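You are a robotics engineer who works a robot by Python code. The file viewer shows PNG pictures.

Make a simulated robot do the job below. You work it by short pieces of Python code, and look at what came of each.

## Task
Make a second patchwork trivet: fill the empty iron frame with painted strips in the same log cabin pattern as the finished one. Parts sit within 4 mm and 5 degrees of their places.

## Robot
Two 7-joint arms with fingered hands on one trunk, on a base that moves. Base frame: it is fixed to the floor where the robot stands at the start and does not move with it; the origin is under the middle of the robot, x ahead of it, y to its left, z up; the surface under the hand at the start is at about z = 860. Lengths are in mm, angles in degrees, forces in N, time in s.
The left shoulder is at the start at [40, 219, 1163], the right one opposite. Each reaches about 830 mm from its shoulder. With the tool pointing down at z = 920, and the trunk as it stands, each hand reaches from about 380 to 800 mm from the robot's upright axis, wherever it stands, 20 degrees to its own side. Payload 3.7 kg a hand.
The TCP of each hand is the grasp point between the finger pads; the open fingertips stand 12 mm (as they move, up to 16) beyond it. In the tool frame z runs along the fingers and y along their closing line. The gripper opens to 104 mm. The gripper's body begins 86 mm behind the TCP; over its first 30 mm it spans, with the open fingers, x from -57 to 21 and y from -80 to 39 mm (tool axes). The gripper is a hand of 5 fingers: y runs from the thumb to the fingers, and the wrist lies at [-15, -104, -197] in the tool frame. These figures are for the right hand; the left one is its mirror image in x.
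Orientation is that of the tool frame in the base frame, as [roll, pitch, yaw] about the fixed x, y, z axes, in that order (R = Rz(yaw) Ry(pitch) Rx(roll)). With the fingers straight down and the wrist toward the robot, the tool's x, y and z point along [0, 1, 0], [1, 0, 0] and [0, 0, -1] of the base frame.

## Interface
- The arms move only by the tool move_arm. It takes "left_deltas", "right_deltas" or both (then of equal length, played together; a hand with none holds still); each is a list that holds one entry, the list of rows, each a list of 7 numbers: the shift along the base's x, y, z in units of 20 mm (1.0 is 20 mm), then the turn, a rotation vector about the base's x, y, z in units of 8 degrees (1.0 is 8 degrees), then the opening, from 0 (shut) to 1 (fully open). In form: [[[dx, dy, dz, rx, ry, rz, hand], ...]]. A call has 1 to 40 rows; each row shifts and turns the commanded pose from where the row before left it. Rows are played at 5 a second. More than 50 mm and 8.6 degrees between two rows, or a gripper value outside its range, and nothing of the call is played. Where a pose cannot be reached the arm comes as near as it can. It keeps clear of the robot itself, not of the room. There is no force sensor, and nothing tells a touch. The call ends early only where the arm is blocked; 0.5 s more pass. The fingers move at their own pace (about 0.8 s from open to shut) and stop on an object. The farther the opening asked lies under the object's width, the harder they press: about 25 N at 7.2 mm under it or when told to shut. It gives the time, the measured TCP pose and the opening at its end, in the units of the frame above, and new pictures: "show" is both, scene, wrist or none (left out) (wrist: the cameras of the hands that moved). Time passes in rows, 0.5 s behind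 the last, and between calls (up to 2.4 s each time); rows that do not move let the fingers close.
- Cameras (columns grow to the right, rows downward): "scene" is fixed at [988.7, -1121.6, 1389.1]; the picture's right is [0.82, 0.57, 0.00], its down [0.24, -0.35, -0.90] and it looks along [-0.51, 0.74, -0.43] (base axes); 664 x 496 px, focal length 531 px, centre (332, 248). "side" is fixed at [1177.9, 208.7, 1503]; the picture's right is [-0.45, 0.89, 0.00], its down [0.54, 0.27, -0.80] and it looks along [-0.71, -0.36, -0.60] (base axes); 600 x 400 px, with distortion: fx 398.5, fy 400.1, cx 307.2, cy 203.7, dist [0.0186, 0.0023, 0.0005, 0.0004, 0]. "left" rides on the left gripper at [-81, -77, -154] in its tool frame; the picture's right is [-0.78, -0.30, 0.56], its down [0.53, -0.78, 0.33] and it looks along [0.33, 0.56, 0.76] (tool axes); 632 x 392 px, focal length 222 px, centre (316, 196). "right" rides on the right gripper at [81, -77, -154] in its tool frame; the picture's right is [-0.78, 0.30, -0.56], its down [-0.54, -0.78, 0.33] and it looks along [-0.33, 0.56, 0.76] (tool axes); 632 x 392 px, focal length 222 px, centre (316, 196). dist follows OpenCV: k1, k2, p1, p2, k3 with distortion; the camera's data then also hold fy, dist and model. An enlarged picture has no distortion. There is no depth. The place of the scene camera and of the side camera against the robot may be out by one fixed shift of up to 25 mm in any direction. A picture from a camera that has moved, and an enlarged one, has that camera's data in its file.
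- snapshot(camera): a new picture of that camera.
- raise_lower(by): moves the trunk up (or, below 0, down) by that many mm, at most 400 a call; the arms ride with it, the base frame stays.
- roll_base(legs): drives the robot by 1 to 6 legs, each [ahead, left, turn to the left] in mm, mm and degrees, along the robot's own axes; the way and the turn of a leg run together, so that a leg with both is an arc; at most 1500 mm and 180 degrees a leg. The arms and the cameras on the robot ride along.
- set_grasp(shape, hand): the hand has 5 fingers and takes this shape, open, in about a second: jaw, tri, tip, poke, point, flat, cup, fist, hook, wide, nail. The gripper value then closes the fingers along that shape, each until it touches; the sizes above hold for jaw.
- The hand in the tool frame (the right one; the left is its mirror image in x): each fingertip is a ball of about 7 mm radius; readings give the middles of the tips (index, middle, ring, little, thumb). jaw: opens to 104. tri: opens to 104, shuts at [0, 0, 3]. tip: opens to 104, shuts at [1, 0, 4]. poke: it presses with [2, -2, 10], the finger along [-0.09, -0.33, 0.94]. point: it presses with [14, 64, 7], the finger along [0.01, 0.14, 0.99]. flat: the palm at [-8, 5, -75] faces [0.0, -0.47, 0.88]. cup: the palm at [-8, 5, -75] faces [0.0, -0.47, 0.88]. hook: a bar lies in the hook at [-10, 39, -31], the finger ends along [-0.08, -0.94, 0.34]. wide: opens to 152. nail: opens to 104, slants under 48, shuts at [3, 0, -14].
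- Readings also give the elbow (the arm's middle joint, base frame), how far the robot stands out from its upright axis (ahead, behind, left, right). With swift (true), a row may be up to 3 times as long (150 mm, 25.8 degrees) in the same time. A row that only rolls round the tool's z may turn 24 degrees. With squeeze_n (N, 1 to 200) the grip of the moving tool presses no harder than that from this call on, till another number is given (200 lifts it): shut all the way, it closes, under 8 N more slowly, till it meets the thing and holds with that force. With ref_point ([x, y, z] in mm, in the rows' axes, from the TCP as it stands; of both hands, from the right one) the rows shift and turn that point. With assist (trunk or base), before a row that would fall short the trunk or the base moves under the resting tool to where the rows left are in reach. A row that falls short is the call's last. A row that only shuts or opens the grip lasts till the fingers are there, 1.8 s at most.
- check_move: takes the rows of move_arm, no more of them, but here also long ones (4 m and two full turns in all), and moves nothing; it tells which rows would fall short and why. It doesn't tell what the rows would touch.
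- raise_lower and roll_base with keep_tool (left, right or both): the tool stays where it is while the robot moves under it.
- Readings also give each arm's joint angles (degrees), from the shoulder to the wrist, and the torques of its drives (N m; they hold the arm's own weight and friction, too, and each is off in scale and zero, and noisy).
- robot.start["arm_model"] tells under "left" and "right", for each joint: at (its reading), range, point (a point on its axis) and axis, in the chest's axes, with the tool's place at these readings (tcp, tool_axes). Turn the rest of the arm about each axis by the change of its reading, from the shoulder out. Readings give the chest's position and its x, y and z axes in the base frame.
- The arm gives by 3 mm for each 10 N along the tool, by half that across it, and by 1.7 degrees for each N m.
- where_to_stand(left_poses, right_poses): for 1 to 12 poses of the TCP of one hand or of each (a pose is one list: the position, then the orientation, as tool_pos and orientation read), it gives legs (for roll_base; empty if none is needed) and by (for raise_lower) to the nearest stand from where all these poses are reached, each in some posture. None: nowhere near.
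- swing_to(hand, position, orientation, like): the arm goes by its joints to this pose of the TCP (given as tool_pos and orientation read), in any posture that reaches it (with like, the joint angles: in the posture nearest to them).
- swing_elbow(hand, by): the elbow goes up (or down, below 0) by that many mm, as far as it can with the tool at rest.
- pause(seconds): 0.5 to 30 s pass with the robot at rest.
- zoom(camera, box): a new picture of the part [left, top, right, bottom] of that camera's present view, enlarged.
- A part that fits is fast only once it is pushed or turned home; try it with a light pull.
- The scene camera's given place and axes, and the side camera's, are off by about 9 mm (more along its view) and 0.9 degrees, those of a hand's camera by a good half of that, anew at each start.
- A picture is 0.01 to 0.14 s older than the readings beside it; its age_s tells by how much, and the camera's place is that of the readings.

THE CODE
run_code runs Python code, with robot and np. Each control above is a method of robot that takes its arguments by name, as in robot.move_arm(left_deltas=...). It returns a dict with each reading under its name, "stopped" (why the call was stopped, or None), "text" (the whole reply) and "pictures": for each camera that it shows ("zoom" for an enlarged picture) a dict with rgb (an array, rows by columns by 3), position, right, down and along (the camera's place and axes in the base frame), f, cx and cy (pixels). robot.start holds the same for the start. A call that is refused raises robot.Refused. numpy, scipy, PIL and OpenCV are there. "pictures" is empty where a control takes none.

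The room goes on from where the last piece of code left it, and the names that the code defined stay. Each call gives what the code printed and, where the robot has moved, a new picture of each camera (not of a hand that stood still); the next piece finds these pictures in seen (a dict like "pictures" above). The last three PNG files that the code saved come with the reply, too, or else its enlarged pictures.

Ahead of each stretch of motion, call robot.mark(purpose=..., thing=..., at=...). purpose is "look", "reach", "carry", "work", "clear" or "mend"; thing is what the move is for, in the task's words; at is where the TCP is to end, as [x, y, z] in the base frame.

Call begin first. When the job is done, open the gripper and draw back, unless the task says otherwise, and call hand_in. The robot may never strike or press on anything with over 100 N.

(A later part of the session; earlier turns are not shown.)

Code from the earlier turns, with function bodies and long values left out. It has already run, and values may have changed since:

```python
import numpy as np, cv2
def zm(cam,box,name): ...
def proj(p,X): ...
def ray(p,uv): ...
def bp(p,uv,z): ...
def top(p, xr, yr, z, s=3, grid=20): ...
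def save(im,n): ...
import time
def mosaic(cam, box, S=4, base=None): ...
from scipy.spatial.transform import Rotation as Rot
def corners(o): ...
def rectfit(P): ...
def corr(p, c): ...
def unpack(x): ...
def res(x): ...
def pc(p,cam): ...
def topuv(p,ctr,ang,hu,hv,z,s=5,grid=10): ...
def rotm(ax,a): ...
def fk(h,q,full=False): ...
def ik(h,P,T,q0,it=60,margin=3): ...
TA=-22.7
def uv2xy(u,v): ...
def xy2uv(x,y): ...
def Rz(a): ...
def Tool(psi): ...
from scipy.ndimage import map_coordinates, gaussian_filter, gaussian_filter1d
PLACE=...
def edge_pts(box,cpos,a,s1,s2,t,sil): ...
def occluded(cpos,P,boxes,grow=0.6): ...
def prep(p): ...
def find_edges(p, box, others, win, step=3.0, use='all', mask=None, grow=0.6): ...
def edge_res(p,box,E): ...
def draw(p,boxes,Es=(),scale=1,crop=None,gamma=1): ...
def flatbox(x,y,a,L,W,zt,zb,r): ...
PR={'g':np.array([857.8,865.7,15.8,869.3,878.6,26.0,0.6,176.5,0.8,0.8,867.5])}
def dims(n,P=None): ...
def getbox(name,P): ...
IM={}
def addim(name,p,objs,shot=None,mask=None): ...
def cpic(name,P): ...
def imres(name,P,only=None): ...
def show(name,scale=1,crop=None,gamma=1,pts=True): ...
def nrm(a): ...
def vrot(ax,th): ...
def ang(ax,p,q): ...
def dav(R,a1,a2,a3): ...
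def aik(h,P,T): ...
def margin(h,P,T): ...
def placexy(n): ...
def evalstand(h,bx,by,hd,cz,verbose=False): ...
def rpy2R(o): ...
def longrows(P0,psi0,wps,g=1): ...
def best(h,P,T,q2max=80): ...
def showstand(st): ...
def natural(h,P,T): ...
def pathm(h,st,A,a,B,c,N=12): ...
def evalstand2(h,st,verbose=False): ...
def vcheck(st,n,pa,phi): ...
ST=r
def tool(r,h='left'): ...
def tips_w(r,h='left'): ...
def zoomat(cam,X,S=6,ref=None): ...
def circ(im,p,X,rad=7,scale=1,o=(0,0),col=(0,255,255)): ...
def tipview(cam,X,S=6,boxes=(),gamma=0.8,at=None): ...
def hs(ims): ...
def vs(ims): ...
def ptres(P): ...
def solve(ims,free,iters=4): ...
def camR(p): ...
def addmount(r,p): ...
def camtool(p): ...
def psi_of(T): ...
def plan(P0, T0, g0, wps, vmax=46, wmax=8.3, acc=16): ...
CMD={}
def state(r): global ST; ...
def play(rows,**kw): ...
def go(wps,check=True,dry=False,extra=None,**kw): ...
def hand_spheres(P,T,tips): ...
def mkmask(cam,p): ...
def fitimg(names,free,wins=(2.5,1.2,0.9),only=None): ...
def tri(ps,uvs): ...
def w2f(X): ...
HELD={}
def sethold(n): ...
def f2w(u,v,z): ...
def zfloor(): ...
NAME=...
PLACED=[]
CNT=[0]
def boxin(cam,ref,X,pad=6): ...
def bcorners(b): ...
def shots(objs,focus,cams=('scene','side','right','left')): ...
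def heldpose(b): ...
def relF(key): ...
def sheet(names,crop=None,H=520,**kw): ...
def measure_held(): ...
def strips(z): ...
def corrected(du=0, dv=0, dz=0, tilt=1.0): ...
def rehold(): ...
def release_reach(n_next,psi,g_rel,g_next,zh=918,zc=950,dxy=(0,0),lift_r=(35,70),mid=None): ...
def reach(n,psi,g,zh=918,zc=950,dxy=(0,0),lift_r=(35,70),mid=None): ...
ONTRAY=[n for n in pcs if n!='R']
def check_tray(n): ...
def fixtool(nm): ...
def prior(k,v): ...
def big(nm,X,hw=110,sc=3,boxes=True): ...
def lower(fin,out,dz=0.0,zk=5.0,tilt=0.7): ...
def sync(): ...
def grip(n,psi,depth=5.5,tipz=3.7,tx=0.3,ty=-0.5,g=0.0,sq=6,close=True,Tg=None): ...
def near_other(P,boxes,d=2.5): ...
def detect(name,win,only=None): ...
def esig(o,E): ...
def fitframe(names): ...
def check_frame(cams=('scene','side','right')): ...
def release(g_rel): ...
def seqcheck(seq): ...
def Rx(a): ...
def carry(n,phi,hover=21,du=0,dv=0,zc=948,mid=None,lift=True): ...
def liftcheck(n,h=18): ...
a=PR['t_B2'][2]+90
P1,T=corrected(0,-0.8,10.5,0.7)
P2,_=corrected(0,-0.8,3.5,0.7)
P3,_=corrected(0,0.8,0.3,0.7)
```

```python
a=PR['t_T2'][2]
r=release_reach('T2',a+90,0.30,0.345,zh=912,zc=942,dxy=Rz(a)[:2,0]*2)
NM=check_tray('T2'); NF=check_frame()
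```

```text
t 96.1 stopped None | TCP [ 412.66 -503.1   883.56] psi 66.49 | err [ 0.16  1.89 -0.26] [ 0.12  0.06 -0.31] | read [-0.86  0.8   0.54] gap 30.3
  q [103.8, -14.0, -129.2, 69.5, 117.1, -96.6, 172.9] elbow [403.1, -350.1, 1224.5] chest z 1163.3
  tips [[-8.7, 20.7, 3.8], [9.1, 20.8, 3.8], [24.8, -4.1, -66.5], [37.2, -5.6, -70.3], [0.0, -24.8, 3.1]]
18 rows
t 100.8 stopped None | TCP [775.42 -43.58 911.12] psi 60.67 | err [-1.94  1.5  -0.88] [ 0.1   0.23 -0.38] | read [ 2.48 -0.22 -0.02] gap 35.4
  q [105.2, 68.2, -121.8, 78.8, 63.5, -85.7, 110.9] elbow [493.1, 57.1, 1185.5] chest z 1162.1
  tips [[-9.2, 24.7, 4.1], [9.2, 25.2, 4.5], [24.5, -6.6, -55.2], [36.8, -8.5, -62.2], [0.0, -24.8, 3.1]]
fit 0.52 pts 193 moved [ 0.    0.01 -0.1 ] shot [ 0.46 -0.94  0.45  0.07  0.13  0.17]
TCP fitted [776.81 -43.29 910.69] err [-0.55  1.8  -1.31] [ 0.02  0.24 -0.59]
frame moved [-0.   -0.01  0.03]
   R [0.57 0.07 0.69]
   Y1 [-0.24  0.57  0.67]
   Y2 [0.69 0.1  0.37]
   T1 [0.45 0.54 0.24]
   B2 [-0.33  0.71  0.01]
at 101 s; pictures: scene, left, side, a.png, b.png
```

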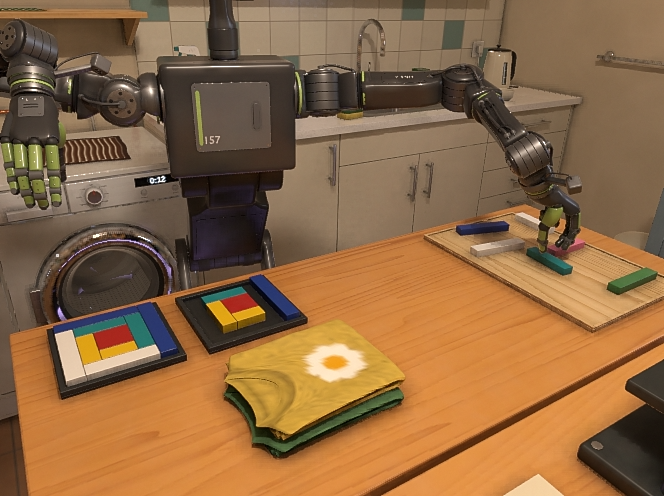

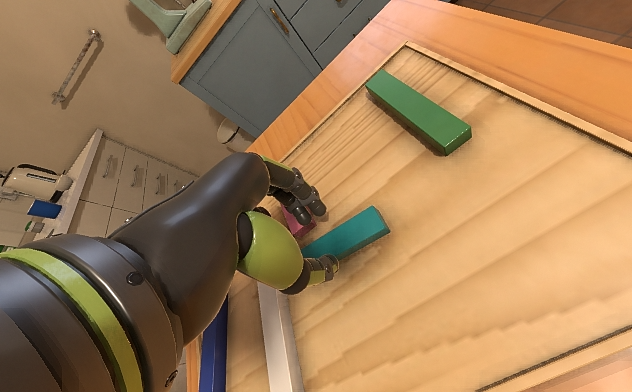

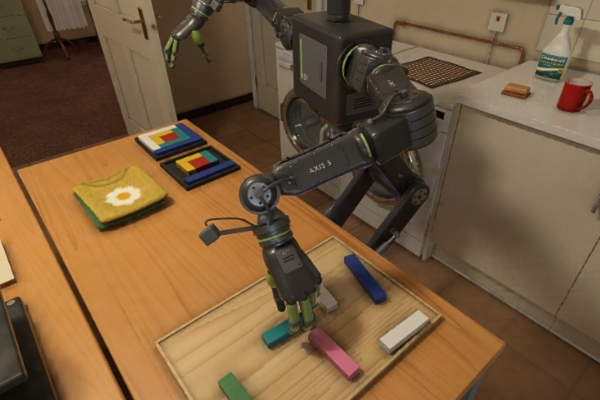

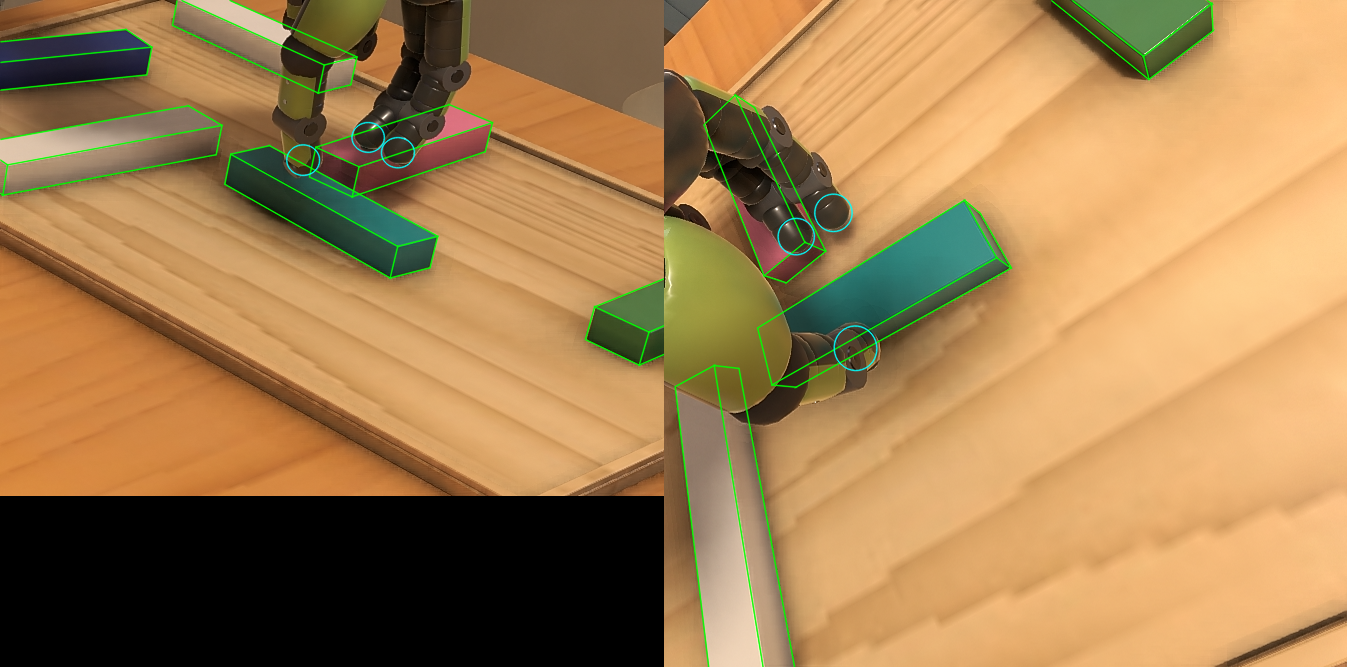

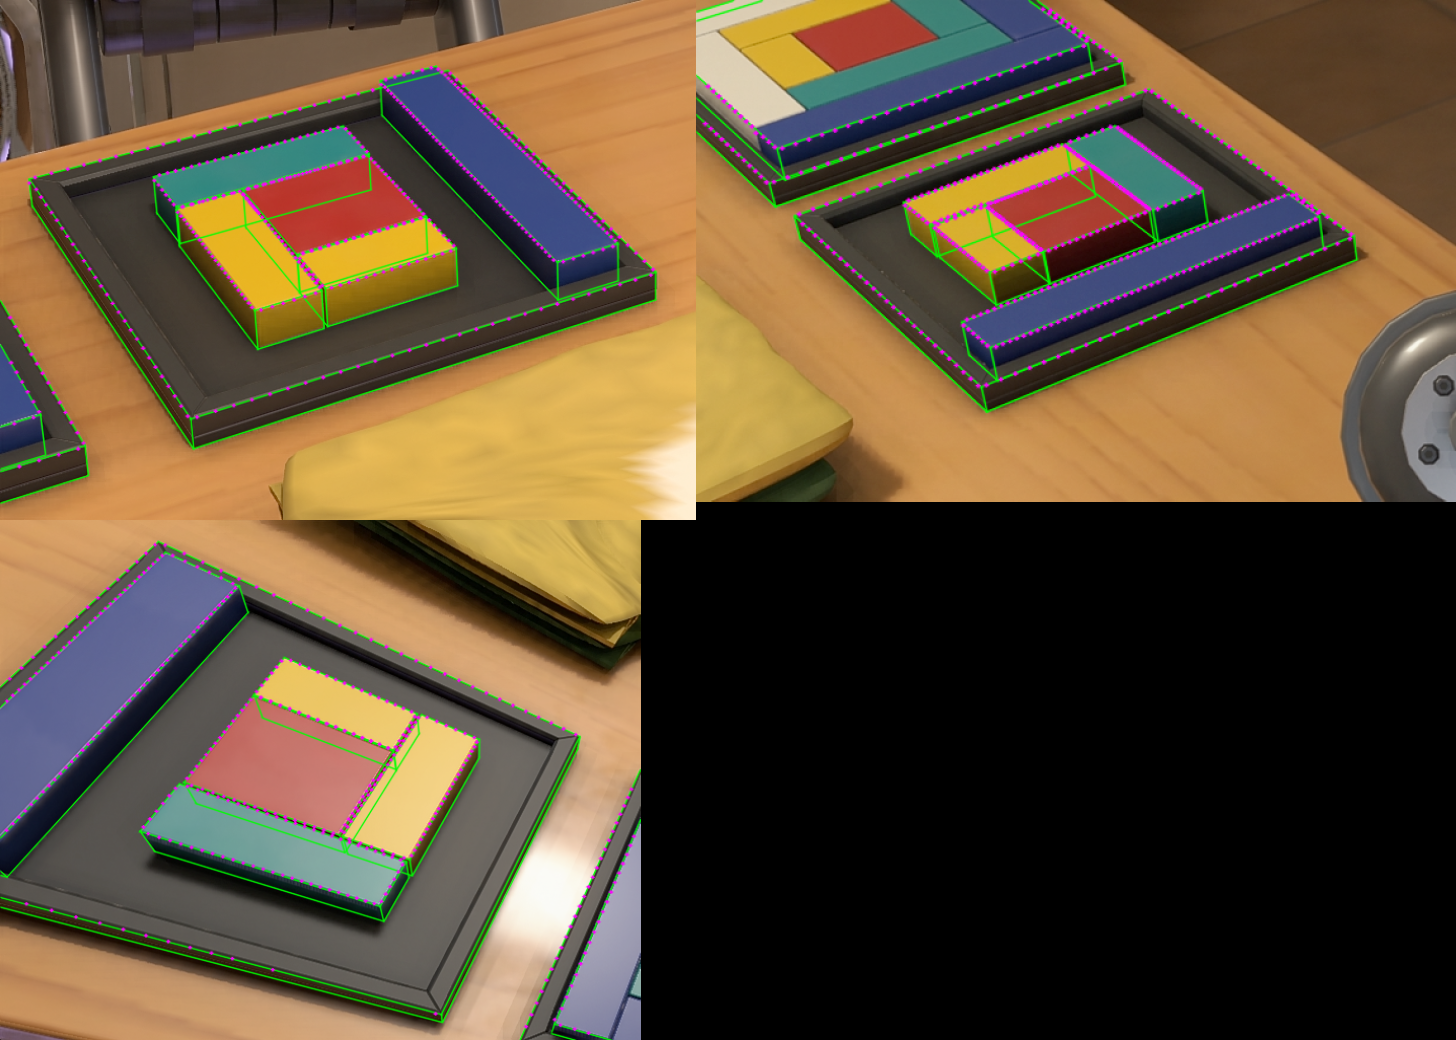

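```python
a=PR['t_T2'][2]+90
grip('T2',a,depth=2.7,tipz=3.4,tx=1.5,ty=-0.5,sq=9,Tg=Tool(a)@Rx(-2))
if 17<ST['left_finger_gap']<27: NM=liftcheck('T2')
```

```text
5 rows
t 103.4 stopped None | TCP [777.14 -45.66 887.06] psi 60.90 | err [ 0.03 -1.16  0.58] [-0.12 -0.12 -0.05] | read [-0.44 -0.24  0.44] gap 23.4
  q [101.4, 66.6, -122.2, 78.5, 61.7, -83.8, 115.1] elbow [499.2, 45.2, 1176.6] chest z 1162.1
  tips [[-7.0, 18.6, 3.5], [8.4, 17.1, 3.3], [24.4, -7.1, -60.8], [34.8, -7.4, -67.1], [-0.1, -17.6, 3.3]]
in hand [ 1.5 -0.7  9. ]
3 rows
t 104.6 stopped None | TCP [775.98 -45.05 905.5 ] psi 61.03 | err [-1.13 -0.55  1.01] [-0.06 -0.04  0.08] | read [ 1.12  0.75 -0.9 ] gap 23.6
  q [103.4, 67.6, -121.2, 79.5, 61.5, -86.2, 113.5] elbow [497.9, 53.4, 1184.7] chest z 1162.1
  tips [[-7.2, 18.5, 3.4], [8.4, 17.1, 3.3], [24.6, -5.0, -65.6], [37.3, -4.9, -69.5], [-0.1, -17.6, 3.3]]
fit 0.63 pose-pred [-0.27  1.37  0.49 -0.09 -1.57 -0.82] sd [0.06 0.06 0.07 0.1  0.36 0.1 ]
TCP fitted [777.19 -44.53 904.78] err [ 0.08 -0.02  0.29] [-0.17 -0.08 -0.02]
tips in piece frame (z from top) [[  9.76  17.78  -1.91]
 [ -5.84  16.36  -1.71]
 [  2.69 -18.27  -3.9 ]]
at 105 s; pictures: scene, left, side, a.png
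```

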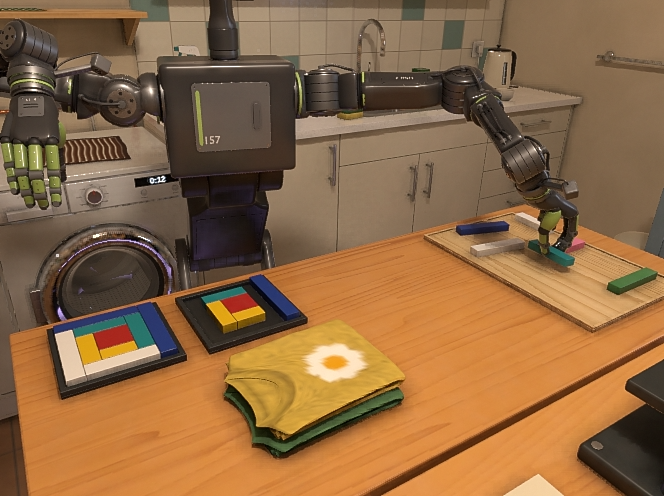

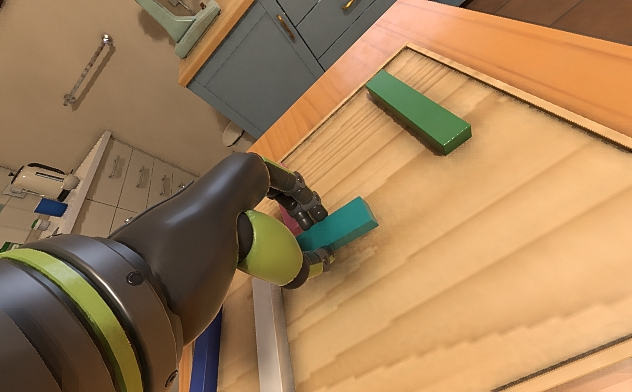

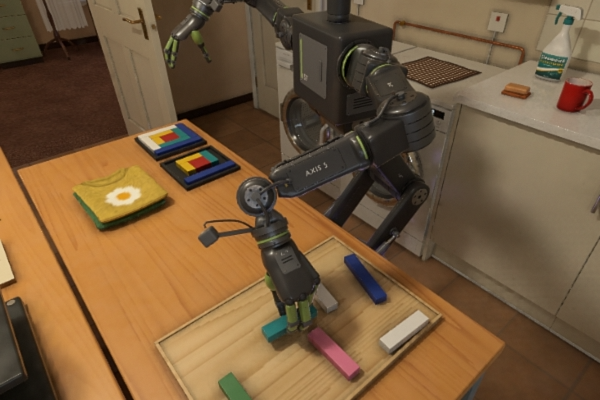

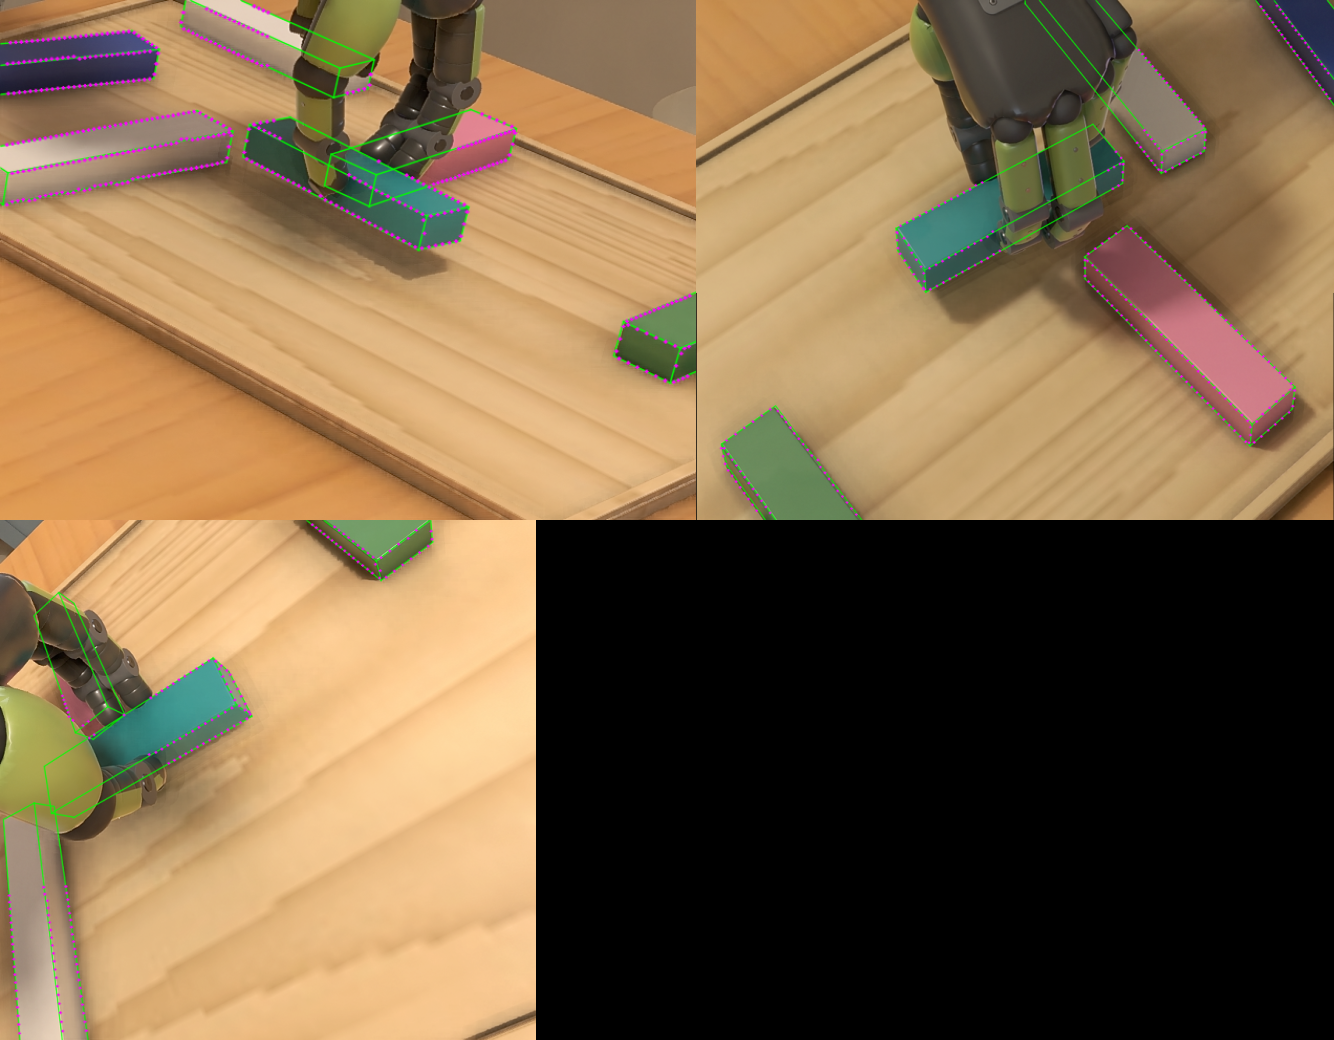

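```python
rehold(); sync(); ONTRAY.remove('T2')
B=placexy('T2'); c=PR['F'][2]+90
print(robot.check_move(left_deltas=[longrows(CMD['P'],psi_of(CMD['T']),[(np.r_[CMD['P'][:2],942],psi_of(CMD['T'])),(np.r_[B,942],c),(np.r_[B,885],c)])])['text'].split('\n')[0])
r=carry('T2',90,hover=22,dv=0.65,zc=942)
if r: print(ST['left_finger_gap']); NM=measure_held()
```

```text
every row is in reach
18 rows
t 109.4 stopped None | TCP [ 405.44 -534.04  907.11] psi 68.03 | err [-0.29 -1.89  1.66] [ 0.53 -0.14  0.5 ] | read [0.66 1.94 0.39] gap 0.0
  q [93.6, -14.6, -111.1, 57.2, 101.0, -114.4, 172.6] elbow [405.1, -353.3, 1173.2] chest z 1161.6
  tips [[-7.8, 4.4, 3.3], [9.2, 3.3, 4.3], [25.2, -6.9, -57.3], [36.0, -7.5, -62.8], [0.5, -3.9, 2.8]]
0.0
fit 0.35 pose-pred [0.76 0.65 0.7  1.14 0.39 0.48] sd [0.11 0.12 0.13 0.16 0.54 0.15]
{'shot_right26': array([-0.29, -0.  , -1.  , -0.01, -0.  ,  0.06]), 'shot_left26': array([ 0.13, -1.11,  0.7 ,  0.  ,  0.1 ,  0.09])}
rel. to its place (u,v,z,yaw,tilt u,tilt v): [ 0.89 -0.26 24.37  1.64  0.92  0.58]
at 109 s; pictures: scene, left, side, a.png
```

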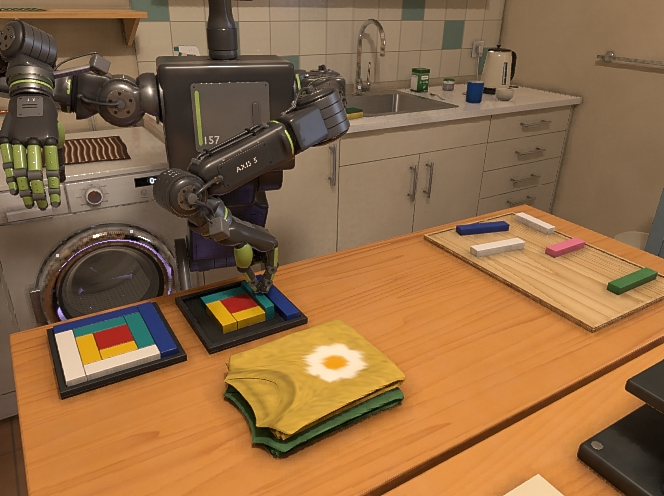

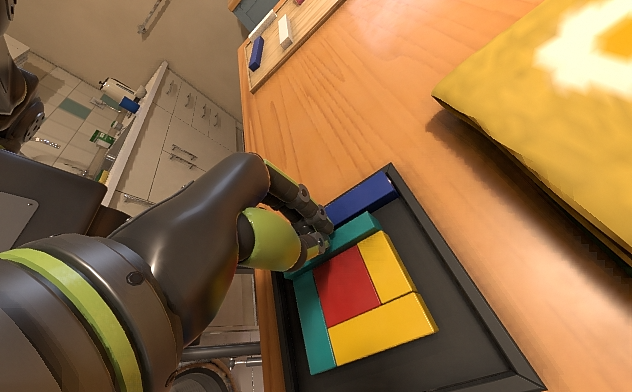

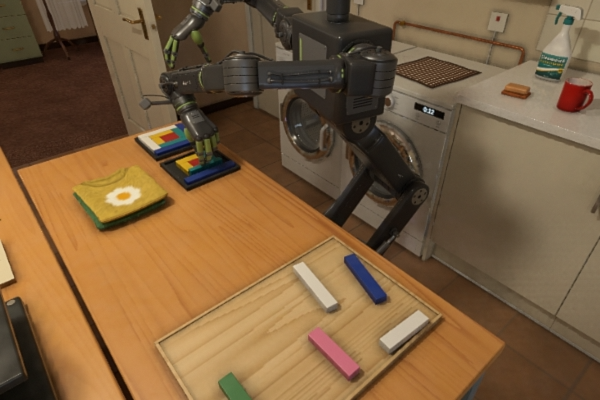

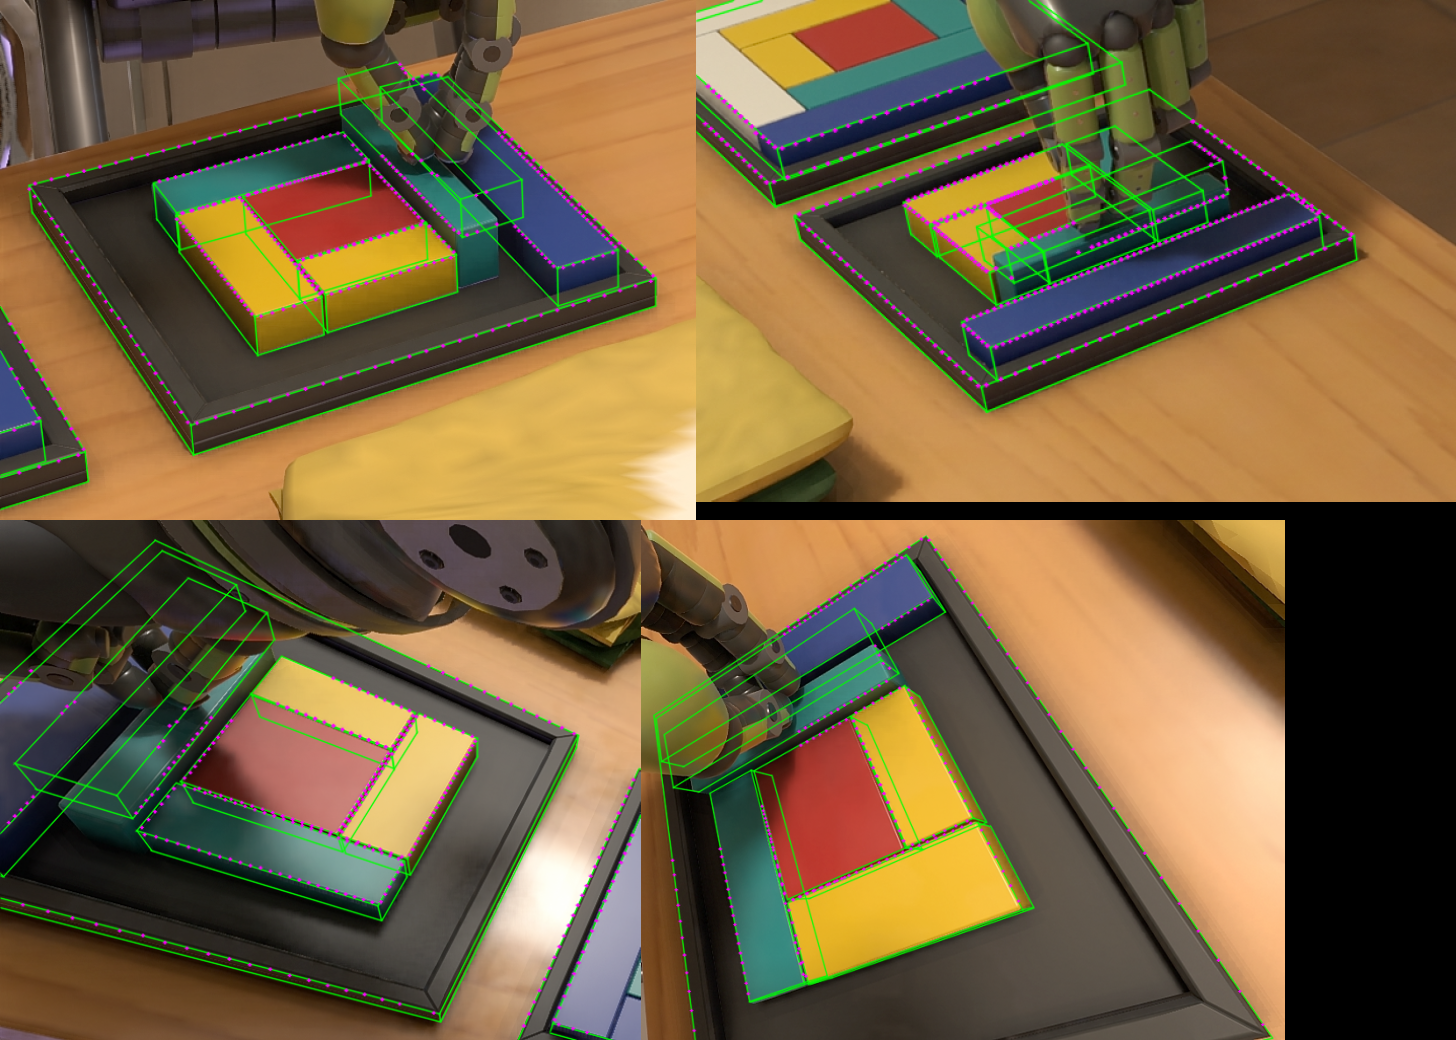

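```python
key='h_T2#up'
c=f2w(0,26+1+8.3,zfloor()+12.6); PR[key]=np.r_[c,PR['F'][2],90,0]
_gb=getbox
def getbox(name,P):
    if name.endswith('#up'):
        v=P[name]; d=dims(name[2:].split('#')[0],P)
        return (v[:3],Rz(v[3])@Rot.from_rotvec(np.radians([v[4],v[5],0])).as_matrix(),d[[0,2,1]]/2,P['g'][8])
    return _gb(name,P)
PR[key][4]=0
for n in NM:
    IM[n]['objs']=[o for o in IM[n]['objs'] if o[:2]!='h_']+[key]; IM[n]['E']=[]
sh=['shot_'+IM[m]['shot'] for m in NM if IM[m]['shot']]
m,sd=fitimg(NM,sh+[key],wins=(3,2,1.2,1.0))
m,sd=fitimg(NM,sh+[key]+['f_'+n for n in PLACED],wins=(1.5,1.0))
print(m,w2f(PR[key][:3])-[0,0,zfloor()],PR[key][3]-PR['F'][2],PR[key][4:],sd[key])
for n in PLACED: print(n,relF('f_'+n)[[0,1,3]])
fixtool(NM[-1]); X=ST['P']+np.array(ST['left_fingertips'])@ST['T'].T; print(w2f(X)-[0,0,zfloor()])
save(sheet(NM,pts=False),'a')
import shutil,importlib.util as iu
print(shutil.which('gcc'),shutil.which('cc'),[m for m in('numba','cffi') if iu.find_spec(m)])
```

```text
0.3031245608671552 [-2.63 35.34 12.62] 0.5597128829666076 [0.36 0.31] [0.07 0.07 0.09 0.1  0.4  0.12]
R [ 0.73 -0.52  0.8 ]
Y1 [-0.07  0.41  0.29]
Y2 [ 0.75 -0.12  0.47]
T1 [ 0.37 -0.2   0.81]
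B2 [-0.31  0.76 -0.09]
TCP fitted [ 406.33 -533.52  906.94] err [ 0.6  -1.37  1.5 ] [ 0.52 -0.18  0.44]
[[ 11.42  42.45  37.48]
 [ -5.59  41.27  36.61]
 [-20.7   26.65  97.54]
 [-31.42  25.56 103.12]
 [  3.19  34.06  37.5 ]]
None None []
at 109 s; pictures: a.png
```

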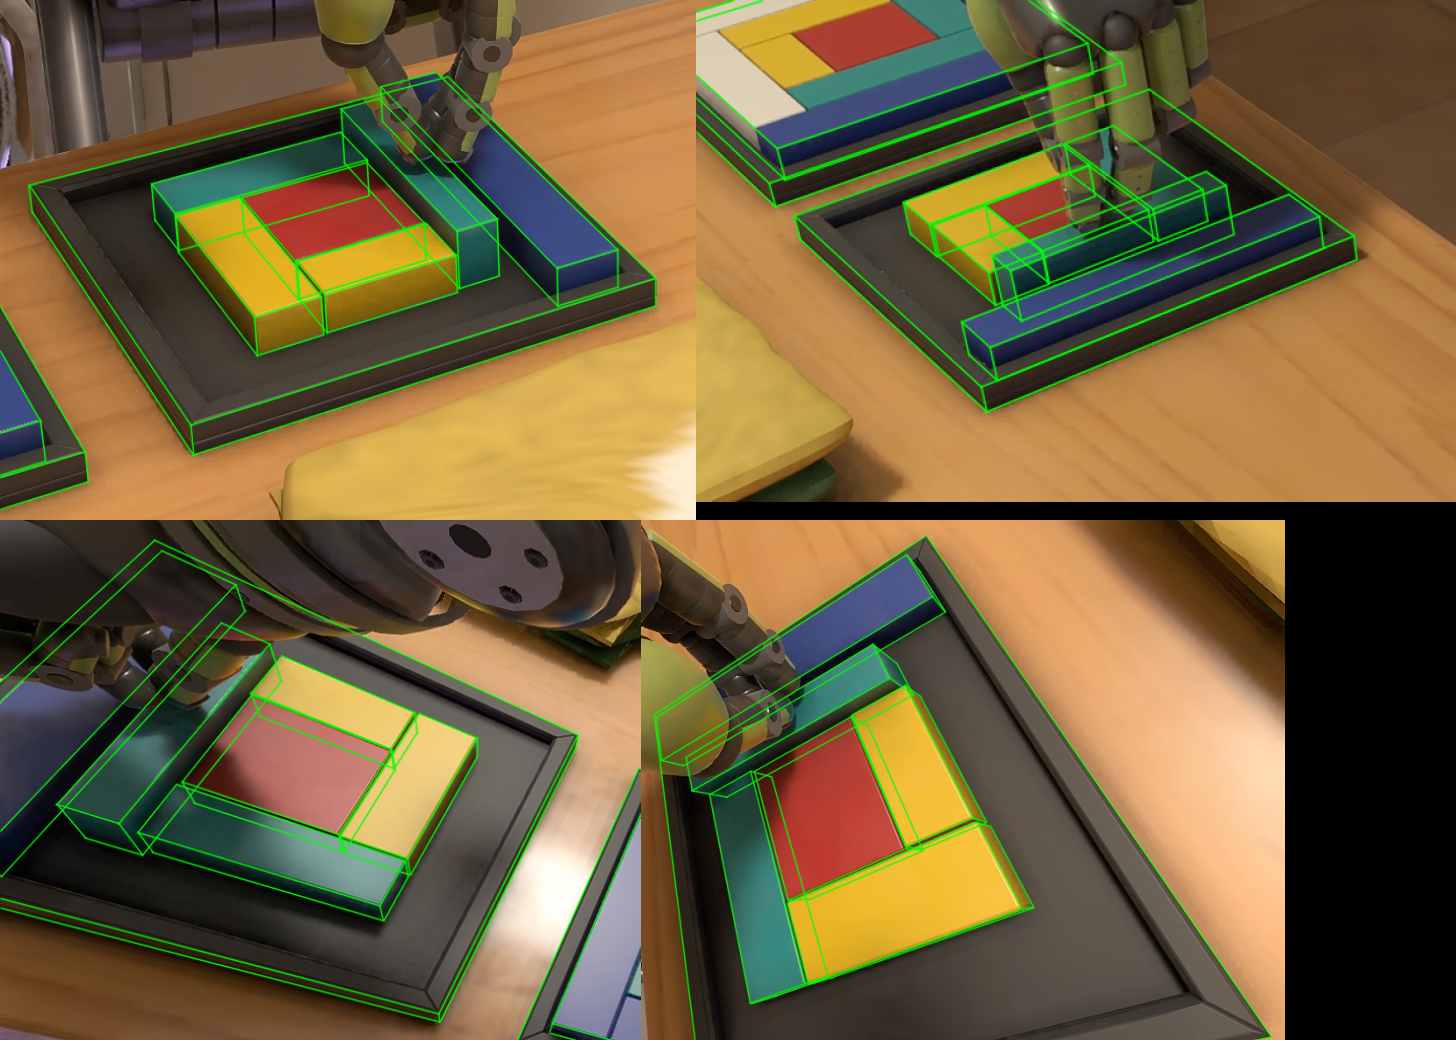

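```python
for k in PR:
    if k[:2]=='h_' and not k.endswith('up'):
        i=k.split('#')[1]; nm='left'+i
        if nm in IM:
            P,T=camtool(corr(IM[nm]['p'],PR['shot_'+nm])); c,R,_,_=getbox(k,PR); Rl=T.T@R
            print(k,T.T@(c-P),'up axis in tool',np.degrees(Rl[:2,2]),'yaw',round(np.degrees(np.arctan2(Rl[1,0],Rl[0,0])),2))
# close look at the fingertips as they are now
X=ST['P']+np.array(ST['left_fingertips'])@ST['T'].T
def bigim(p,X,hw,sc,gamma=0.55):
    q=corr(p,PR['cam_'+p['cam']]); c=proj(q,X).mean(0); cr=[max(0,int(c[0]-hw)),max(0,int(c[1]-hw)),int(c[0]+hw),int(c[1]+hw)]
    return circ(draw(q,[],(),sc,cr,gamma),q,X,scale=sc,o=cr[:2])
a=bigim(zoomat('scene',X[[0,1,4]]),X[[0,1,4]],110,3)
ims=[a]
for nm in('scene21','scene22'):
    l='left'+nm[5:]; P,T=camtool(corr(IM[l]['p'],PR['shot_'+l])); X2=P+np.array([[-9,16.5,3.7],[9,16.3,4],[0,-19.8,3]])@T.T
    ims.append(bigim(IM[nm]['p'],X2,85,3.5))
save(hs(ims),'b')
```

```text
h_R#1 [-0.46  0.15  5.63] up axis in tool [1.3  1.28] yaw -0.39
h_R#2 [-0.92 -0.07  5.28] up axis in tool [1.58 0.39] yaw -0.97
h_Y1#5 [-0.1  -0.99  5.57] up axis in tool [ 0.75 -0.6 ] yaw -90.84
h_Y1#6 [-0.19 -0.99  5.56] up axis in tool [2.12 0.22] yaw -90.87
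h_Y2#9 [-1.81  1.53  6.23] up axis in tool [0.81 0.27] yaw 90.62
h_Y2#10 [-2.11  1.35  5.87] up axis in tool [0.03 0.04] yaw 90.21
h_T1#13 [0.03 1.4  7.8 ] up axis in tool [0.61 0.28] yaw 90.31
h_T1#14 [-0.04  1.48  7.4 ] up axis in tool [ 0.48 -0.02] yaw 90.43
h_T2#17 [ 2.33 -1.53  4.73] up axis in tool [-4.89 -1.31] yaw 91.29
h_B2#20 [-0.27 -0.28  9.25] up axis in tool [0.51 1.67] yaw 179.25
h_B2#21 [-0.8  -0.8   8.65] up axis in tool [0.25 2.67] yaw 179.01
h_B2#22 [-0.57 -1.53  8.12] up axis in tool [-0.56  1.88] yaw 179.01
h_T2#25 [2.51 0.31 8.83] up axis in tool [0.67 3.46] yaw -179.96
h_T2#26 [2.7  0.5  7.97] up axis in tool [0.13 3.08] yaw 178.87
at 109 s; pictures: b.png
```

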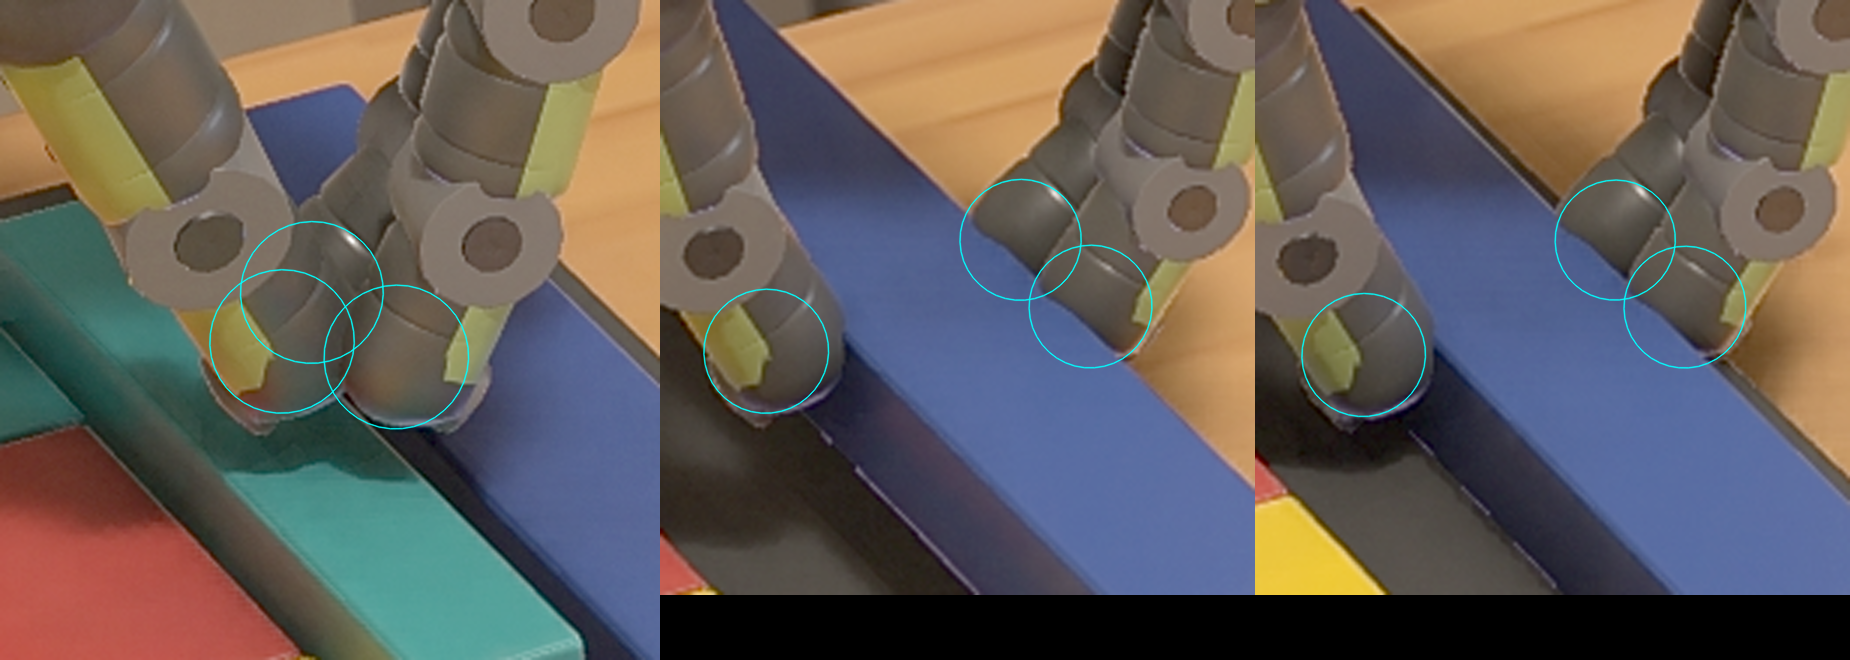

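```python
def face(nm,key,ax,sg,s=6):
    p=cpic(nm,PR) if isinstance(nm,str) else nm; c,R,h,_=getbox(key,PR) if isinstance(key,str) else key; o=2 if ax==1 else 1
    A,B=np.meshgrid(np.arange(-h[0]-2,h[0]+2,1/s),np.arange(h[o]+2,-h[o]-2,-1/s)); L=np.zeros((A.size,3)); L[:,0]=A.ravel(); L[:,o]=B.ravel(); L[:,ax]=sg*h[ax]
    uv=(proj(p,c+L@R.T)-0.5).astype(np.float32); I=cv2.remap(p['rgb'],uv[:,0].reshape(A.shape),uv[:,1].reshape(A.shape),cv2.INTER_CUBIC).astype(np.float32)
    g=I.mean(2); hp=gaussian_filter(g,1.5)-gaussian_filter(g,10)
    return np.pad(hs([I.astype(np.uint8),np.repeat(np.clip(128+hp*40,0,255).astype(np.uint8)[...,None],3,2)]),((0,5),(0,0),(0,0)))
b0=flatbox(781.5,-53.5,-29.9,*dims('T2')[:2],PR['g'][1]+PR['g'][2],PR['g'][1],0.9)
ims=[face('l2',b0,2,1),face('left11',b0,2,1),face('sB',b0,1,-1),face('dB',b0,2,1),face('dB',b0,1,1),face('scene26','h_T2#up',2,1),face('left26','h_T2#up',2,1),face('side26','h_T2#up',1,1)]
save(vs(ims),'b')
```

```text
at 109 s; pictures: b.png
```

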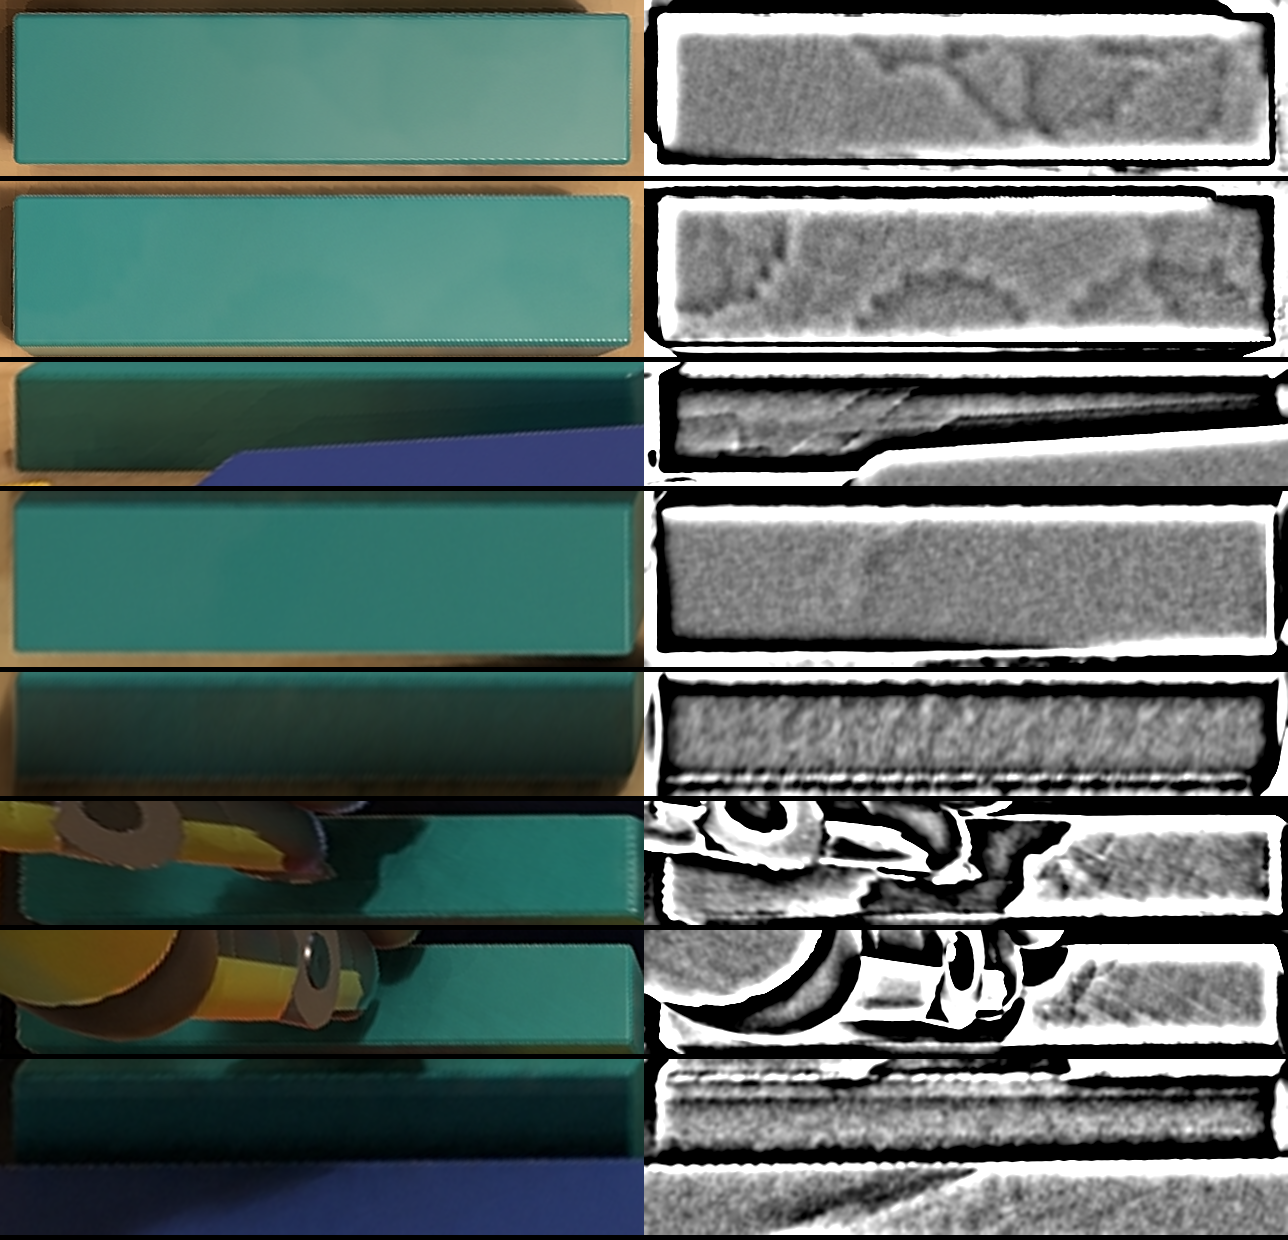

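```python
def sim(path,N=48,seed=0,dt=2e-4,x0=35.34,th0=0,z0=12.6,xb0=25.6,settle=0.5,gapf=None,rec=False):
    # path: list of (t, v, z) of the ball centre; units mm, s, N
    rg=np.random.default_rng(seed); muf=rg.uniform(.25,.9,N); muw=np.clip(muf*rg.uniform(.7,1.2,N),.2,1); mup=rg.uniform(.5,1.4,N)
    eo=rg.normal(0,0.6,(N,2)); m=0.028e-3; I=m*(16.6**2+25.2**2)/12; mb=0.11e-3; g=9810; r=0.6
    hx,hz=8.3-r,12.6-r; x=np.full(N,x0); z=np.full(N,z0); th=np.full(N,np.radians(th0)); vx=np.zeros(N); vz=np.zeros(N); w=np.zeros(N); xb=np.full(N,xb0); vb=np.zeros(N); sb=np.zeros(N)
    path=np.array(path,float); Ts=np.arange(0,path[-1,0]+settle,dt); bx=np.interp(Ts,path[:,0],path[:,1]); bz=np.interp(Ts,path[:,0],path[:,2])
    cs=np.array([[1,1],[-1,1],[-1,-1],[1,-1]])*[hx,hz]
    K=np.r_[np.full(14,15.),1.5][:,None]; Cd=np.r_[np.full(14,0.012),0.004][:,None]; MU=np.vstack([np.tile(muf,(4,1)),np.tile(muw,(10,1)),mup[None]])
    s=np.zeros((15,N)); fmax=np.zeros(N); out=[]
    for i,t in enumerate(Ts):
        c,sn=np.cos(th),np.sin(th)
        cx=x+cs[:,:1]*c-cs[:,1:]*sn; cz=z+cs[:,:1]*sn+cs[:,1:]*c
        d=np.empty((15,N)); nx=np.empty((15,N)); nz=np.empty((15,N)); px=np.empty((15,N)); pz=np.empty((15,N)); ox=np.zeros((15,N)); oz=np.zeros((15,N))
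        d[:4]=r-cz; nx[:4]=0; nz[:4]=1
        for sl,ax,sg in((slice(4,8),cx-(xb-r),1),(slice(8,12),(53.25+r)-cx,-1)):
            a=np.maximum(ax,0); b=np.maximum(cz-(16.6-r),0); L=np.hypot(a,b)+1e-9
            d[sl]=np.where((a>0)&(b>0),-1,2*r-L); nx[sl]=sg*a/L; nz[sl]=b/L
        px[:12]=np.tile(cx,(3,1))-r*nx[:12]; pz[:12]=np.tile(cz,(3,1))-r*nz[:12]; ox[4:8]=vb; ox[12]=vb
        qx=np.stack([xb-r,np.full(N,53.25+r),bx[i]+eo[:,0]]); qz=np.stack([np.full(N,16.6-r),np.full(N,16.6-r),bz[i]+eo[:,1]])
        lx=(qx-x)*c+(qz-z)*sn; lz=-(qx-x)*sn+(qz-z)*c; kx=np.clip(lx,-hx,hx); kz=np.clip(lz,-hz,hz); ex,ez=kx-lx,kz-lz; L=np.hypot(ex,ez)+1e-9
        d[12:]=np.array([2*r,2*r,7+r])[:,None]-L; nx[12:]=(ex*c-ez*sn)/L; nz[12:]=(ex*sn+ez*c)/L
        px[12:]=x+kx*c-kz*sn-r*nx[12:]; pz[12:]=z+kx*sn+kz*c-r*nz[12:]
        if i: ox[14]=(bx[i]-bx[i-1])/dt; oz[14]=(bz[i]-bz[i-1])/dt
        rx,rz=px-x,pz-z; ux=vx-w*rz-ox; uz=vz+w*rx-oz; un=ux*nx+uz*nz; ut=-ux*nz+uz*nx
        fn=np.maximum(K*d-Cd*un,0)*(d>0); s=s+ut*dt; ft=np.clip(-K*s-0.5*Cd*ut,-MU*fn,MU*fn); s=np.clip(s,-MU*fn/K,MU*fn/K)
        fx=fn*nx-ft*nz; fz=fn*nz+ft*nx; fmax=np.maximum(fmax,fn[14])
        vx+=fx.sum(0)/m*dt; vz+=(fz.sum(0)/m-g)*dt; w+=(rx*fz-rz*fx).sum(0)/I*dt; x+=vx*dt; z+=vz*dt; th+=w*dt
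        Fb=-(fx[4:8].sum(0)+fx[12]); Nb=np.maximum(mb*g+fz[4:8].sum(0)+fz[12],0); vb+=Fb/mb*dt; vb=np.sign(vb)*np.maximum(np.abs(vb)-muf*Nb/mb*dt,0); xb+=vb*dt
        if rec and i%int(0.25/dt)==0: out.append((t,bx[i],bz[i],*np.percentile(np.degrees(th),[10,50,90]),np.median(x),np.median(xb),np.median(fn[14]),fn[14].max()))
    if rec: print(np.array(out))
    return dict(th=np.degrees(th),x=x,z=z,xb=xb,f=fmax,muf=muf,muw=muw,mup=mup)
def rep(o):
    flat=(np.abs(np.abs(o['th'])-90)<3)&(o['z']<9); k=np.argsort(o['muf'])
    print('flat %.2f'%flat.mean(),'th',np.round(o['th'][k][::4]),'\n  x',np.round(o['x'][k][::4]),'xb',np.round(o['xb'][k][::4]),'fmax %.1f'%o['f'].max())
t0=time.time()
print('+v stroke'); rep(sim([(0,17,24.6),(1.6,46,24.6),(1.8,46,24.6),(2.1,44,40)],rec=True)); print(time.time()-t0)
print('-v stroke'); rep(sim([(0,54,24.6),(1.8,18,24.6),(2.0,18,24.6),(2.3,18,40)],rec=True))
```

```text
+v stroke
[[  0.    17.    24.6    0.     0.     0.    35.34  25.6    0.     0.  ]
 [  0.25  21.53  24.6   -4.46  -2.4   -0.06  36.13  25.6    0.19   0.96]
 [  0.5   26.06  24.6  -16.81 -13.13  -0.07  39.09  25.6    0.21   2.63]
 [  0.75  30.59  24.6  -30.57 -24.59  -0.68  42.56  25.6    0.93   4.42]
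 [  1.    35.12  24.6  -35.08 -31.01  -6.41  43.1   25.6    5.81   8.07]
 [  1.25  39.66  24.6  -41.73 -34.26   6.77  43.28  25.6   10.91  11.44]
 [  1.5   44.19  24.6   -3.52  14.7   69.83  28.72  16.     0.    11.4 ]
 [  1.75  46.    24.6   -0.     9.45  69.83  30.4   16.     0.01  11.4 ]
 [  2.    44.67  34.87  -0.16   0.01  69.83  30.62  16.     0.     0.  ]
 [  2.25  44.    40.    -0.     0.    69.83  30.62  16.     0.     0.  ]
 [  2.5   44.    40.    -0.     0.    69.83  30.62  16.     0.     0.  ]]
flat 0.10 th [90. -0. 61. 45. 37. 36.  0. -0. -0.  0.  0.  0.] 
  x [ 16. -27.   1.  12.  28.  13.  26.  35.  37.  25.  25.  38.] xb [ -3. -39. -14.  -2.  16.   2.  11.  18.  21.  11.  12.  26.] fmax 11.5
10.484405040740967
-v stroke
[[ 0.   54.   24.6   0.    0.    0.   35.34 25.6   0.    0.  ]
 [ 0.25 49.   24.6   0.26  2.68  5.12 34.45 25.6   0.27  1.21]
 [ 0.5  44.   24.6   0.82  6.66  7.71 30.84 22.26  1.45  4.59]
 [ 0.75 39.   24.6   0.83  6.7   7.71 25.88 17.31  1.45  6.66]
 [ 1.   34.   24.6   0.83  6.71  7.71 20.89 12.31  1.46  9.07]
 [ 1.25 29.   24.6   0.83  6.71  7.71 15.89  7.31  1.46  8.97]
 [ 1.5  24.   24.6   0.83  6.71  7.71 10.89  2.31  1.46  8.98]
 [ 1.75 19.   24.6   0.83  6.71  7.71  5.89 -2.69  1.46  8.98]
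 [ 2.   18.   24.6   0.51  6.43  7.48  4.66 -3.92  1.18  8.74]
 [ 2.25 18.   37.43 -0.47 -0.    1.53  7.6  -4.1   0.    0.  ]
 [ 2.5  18.   40.   -0.   -0.    0.    7.54 -4.1   0.    0.  ]
 [ 2.75 18.   40.   -0.   -0.    0.    7.54 -4.1   0.    0.  ]]
flat 0.00 th [-0. -0.  0.  0.  0. -0. -0. -0. -0. -0.  0.  0.] 
  x [ 3.  3.  5.  5.  8.  8. 10.  8.  8.  9. 10.  9.] xb [-6. -6. -4. -5. -4. -3. -3. -4. -4. -3. -3. -4.] fmax 9.1
at 109 s; pictures: none, as the robot has not moved
```

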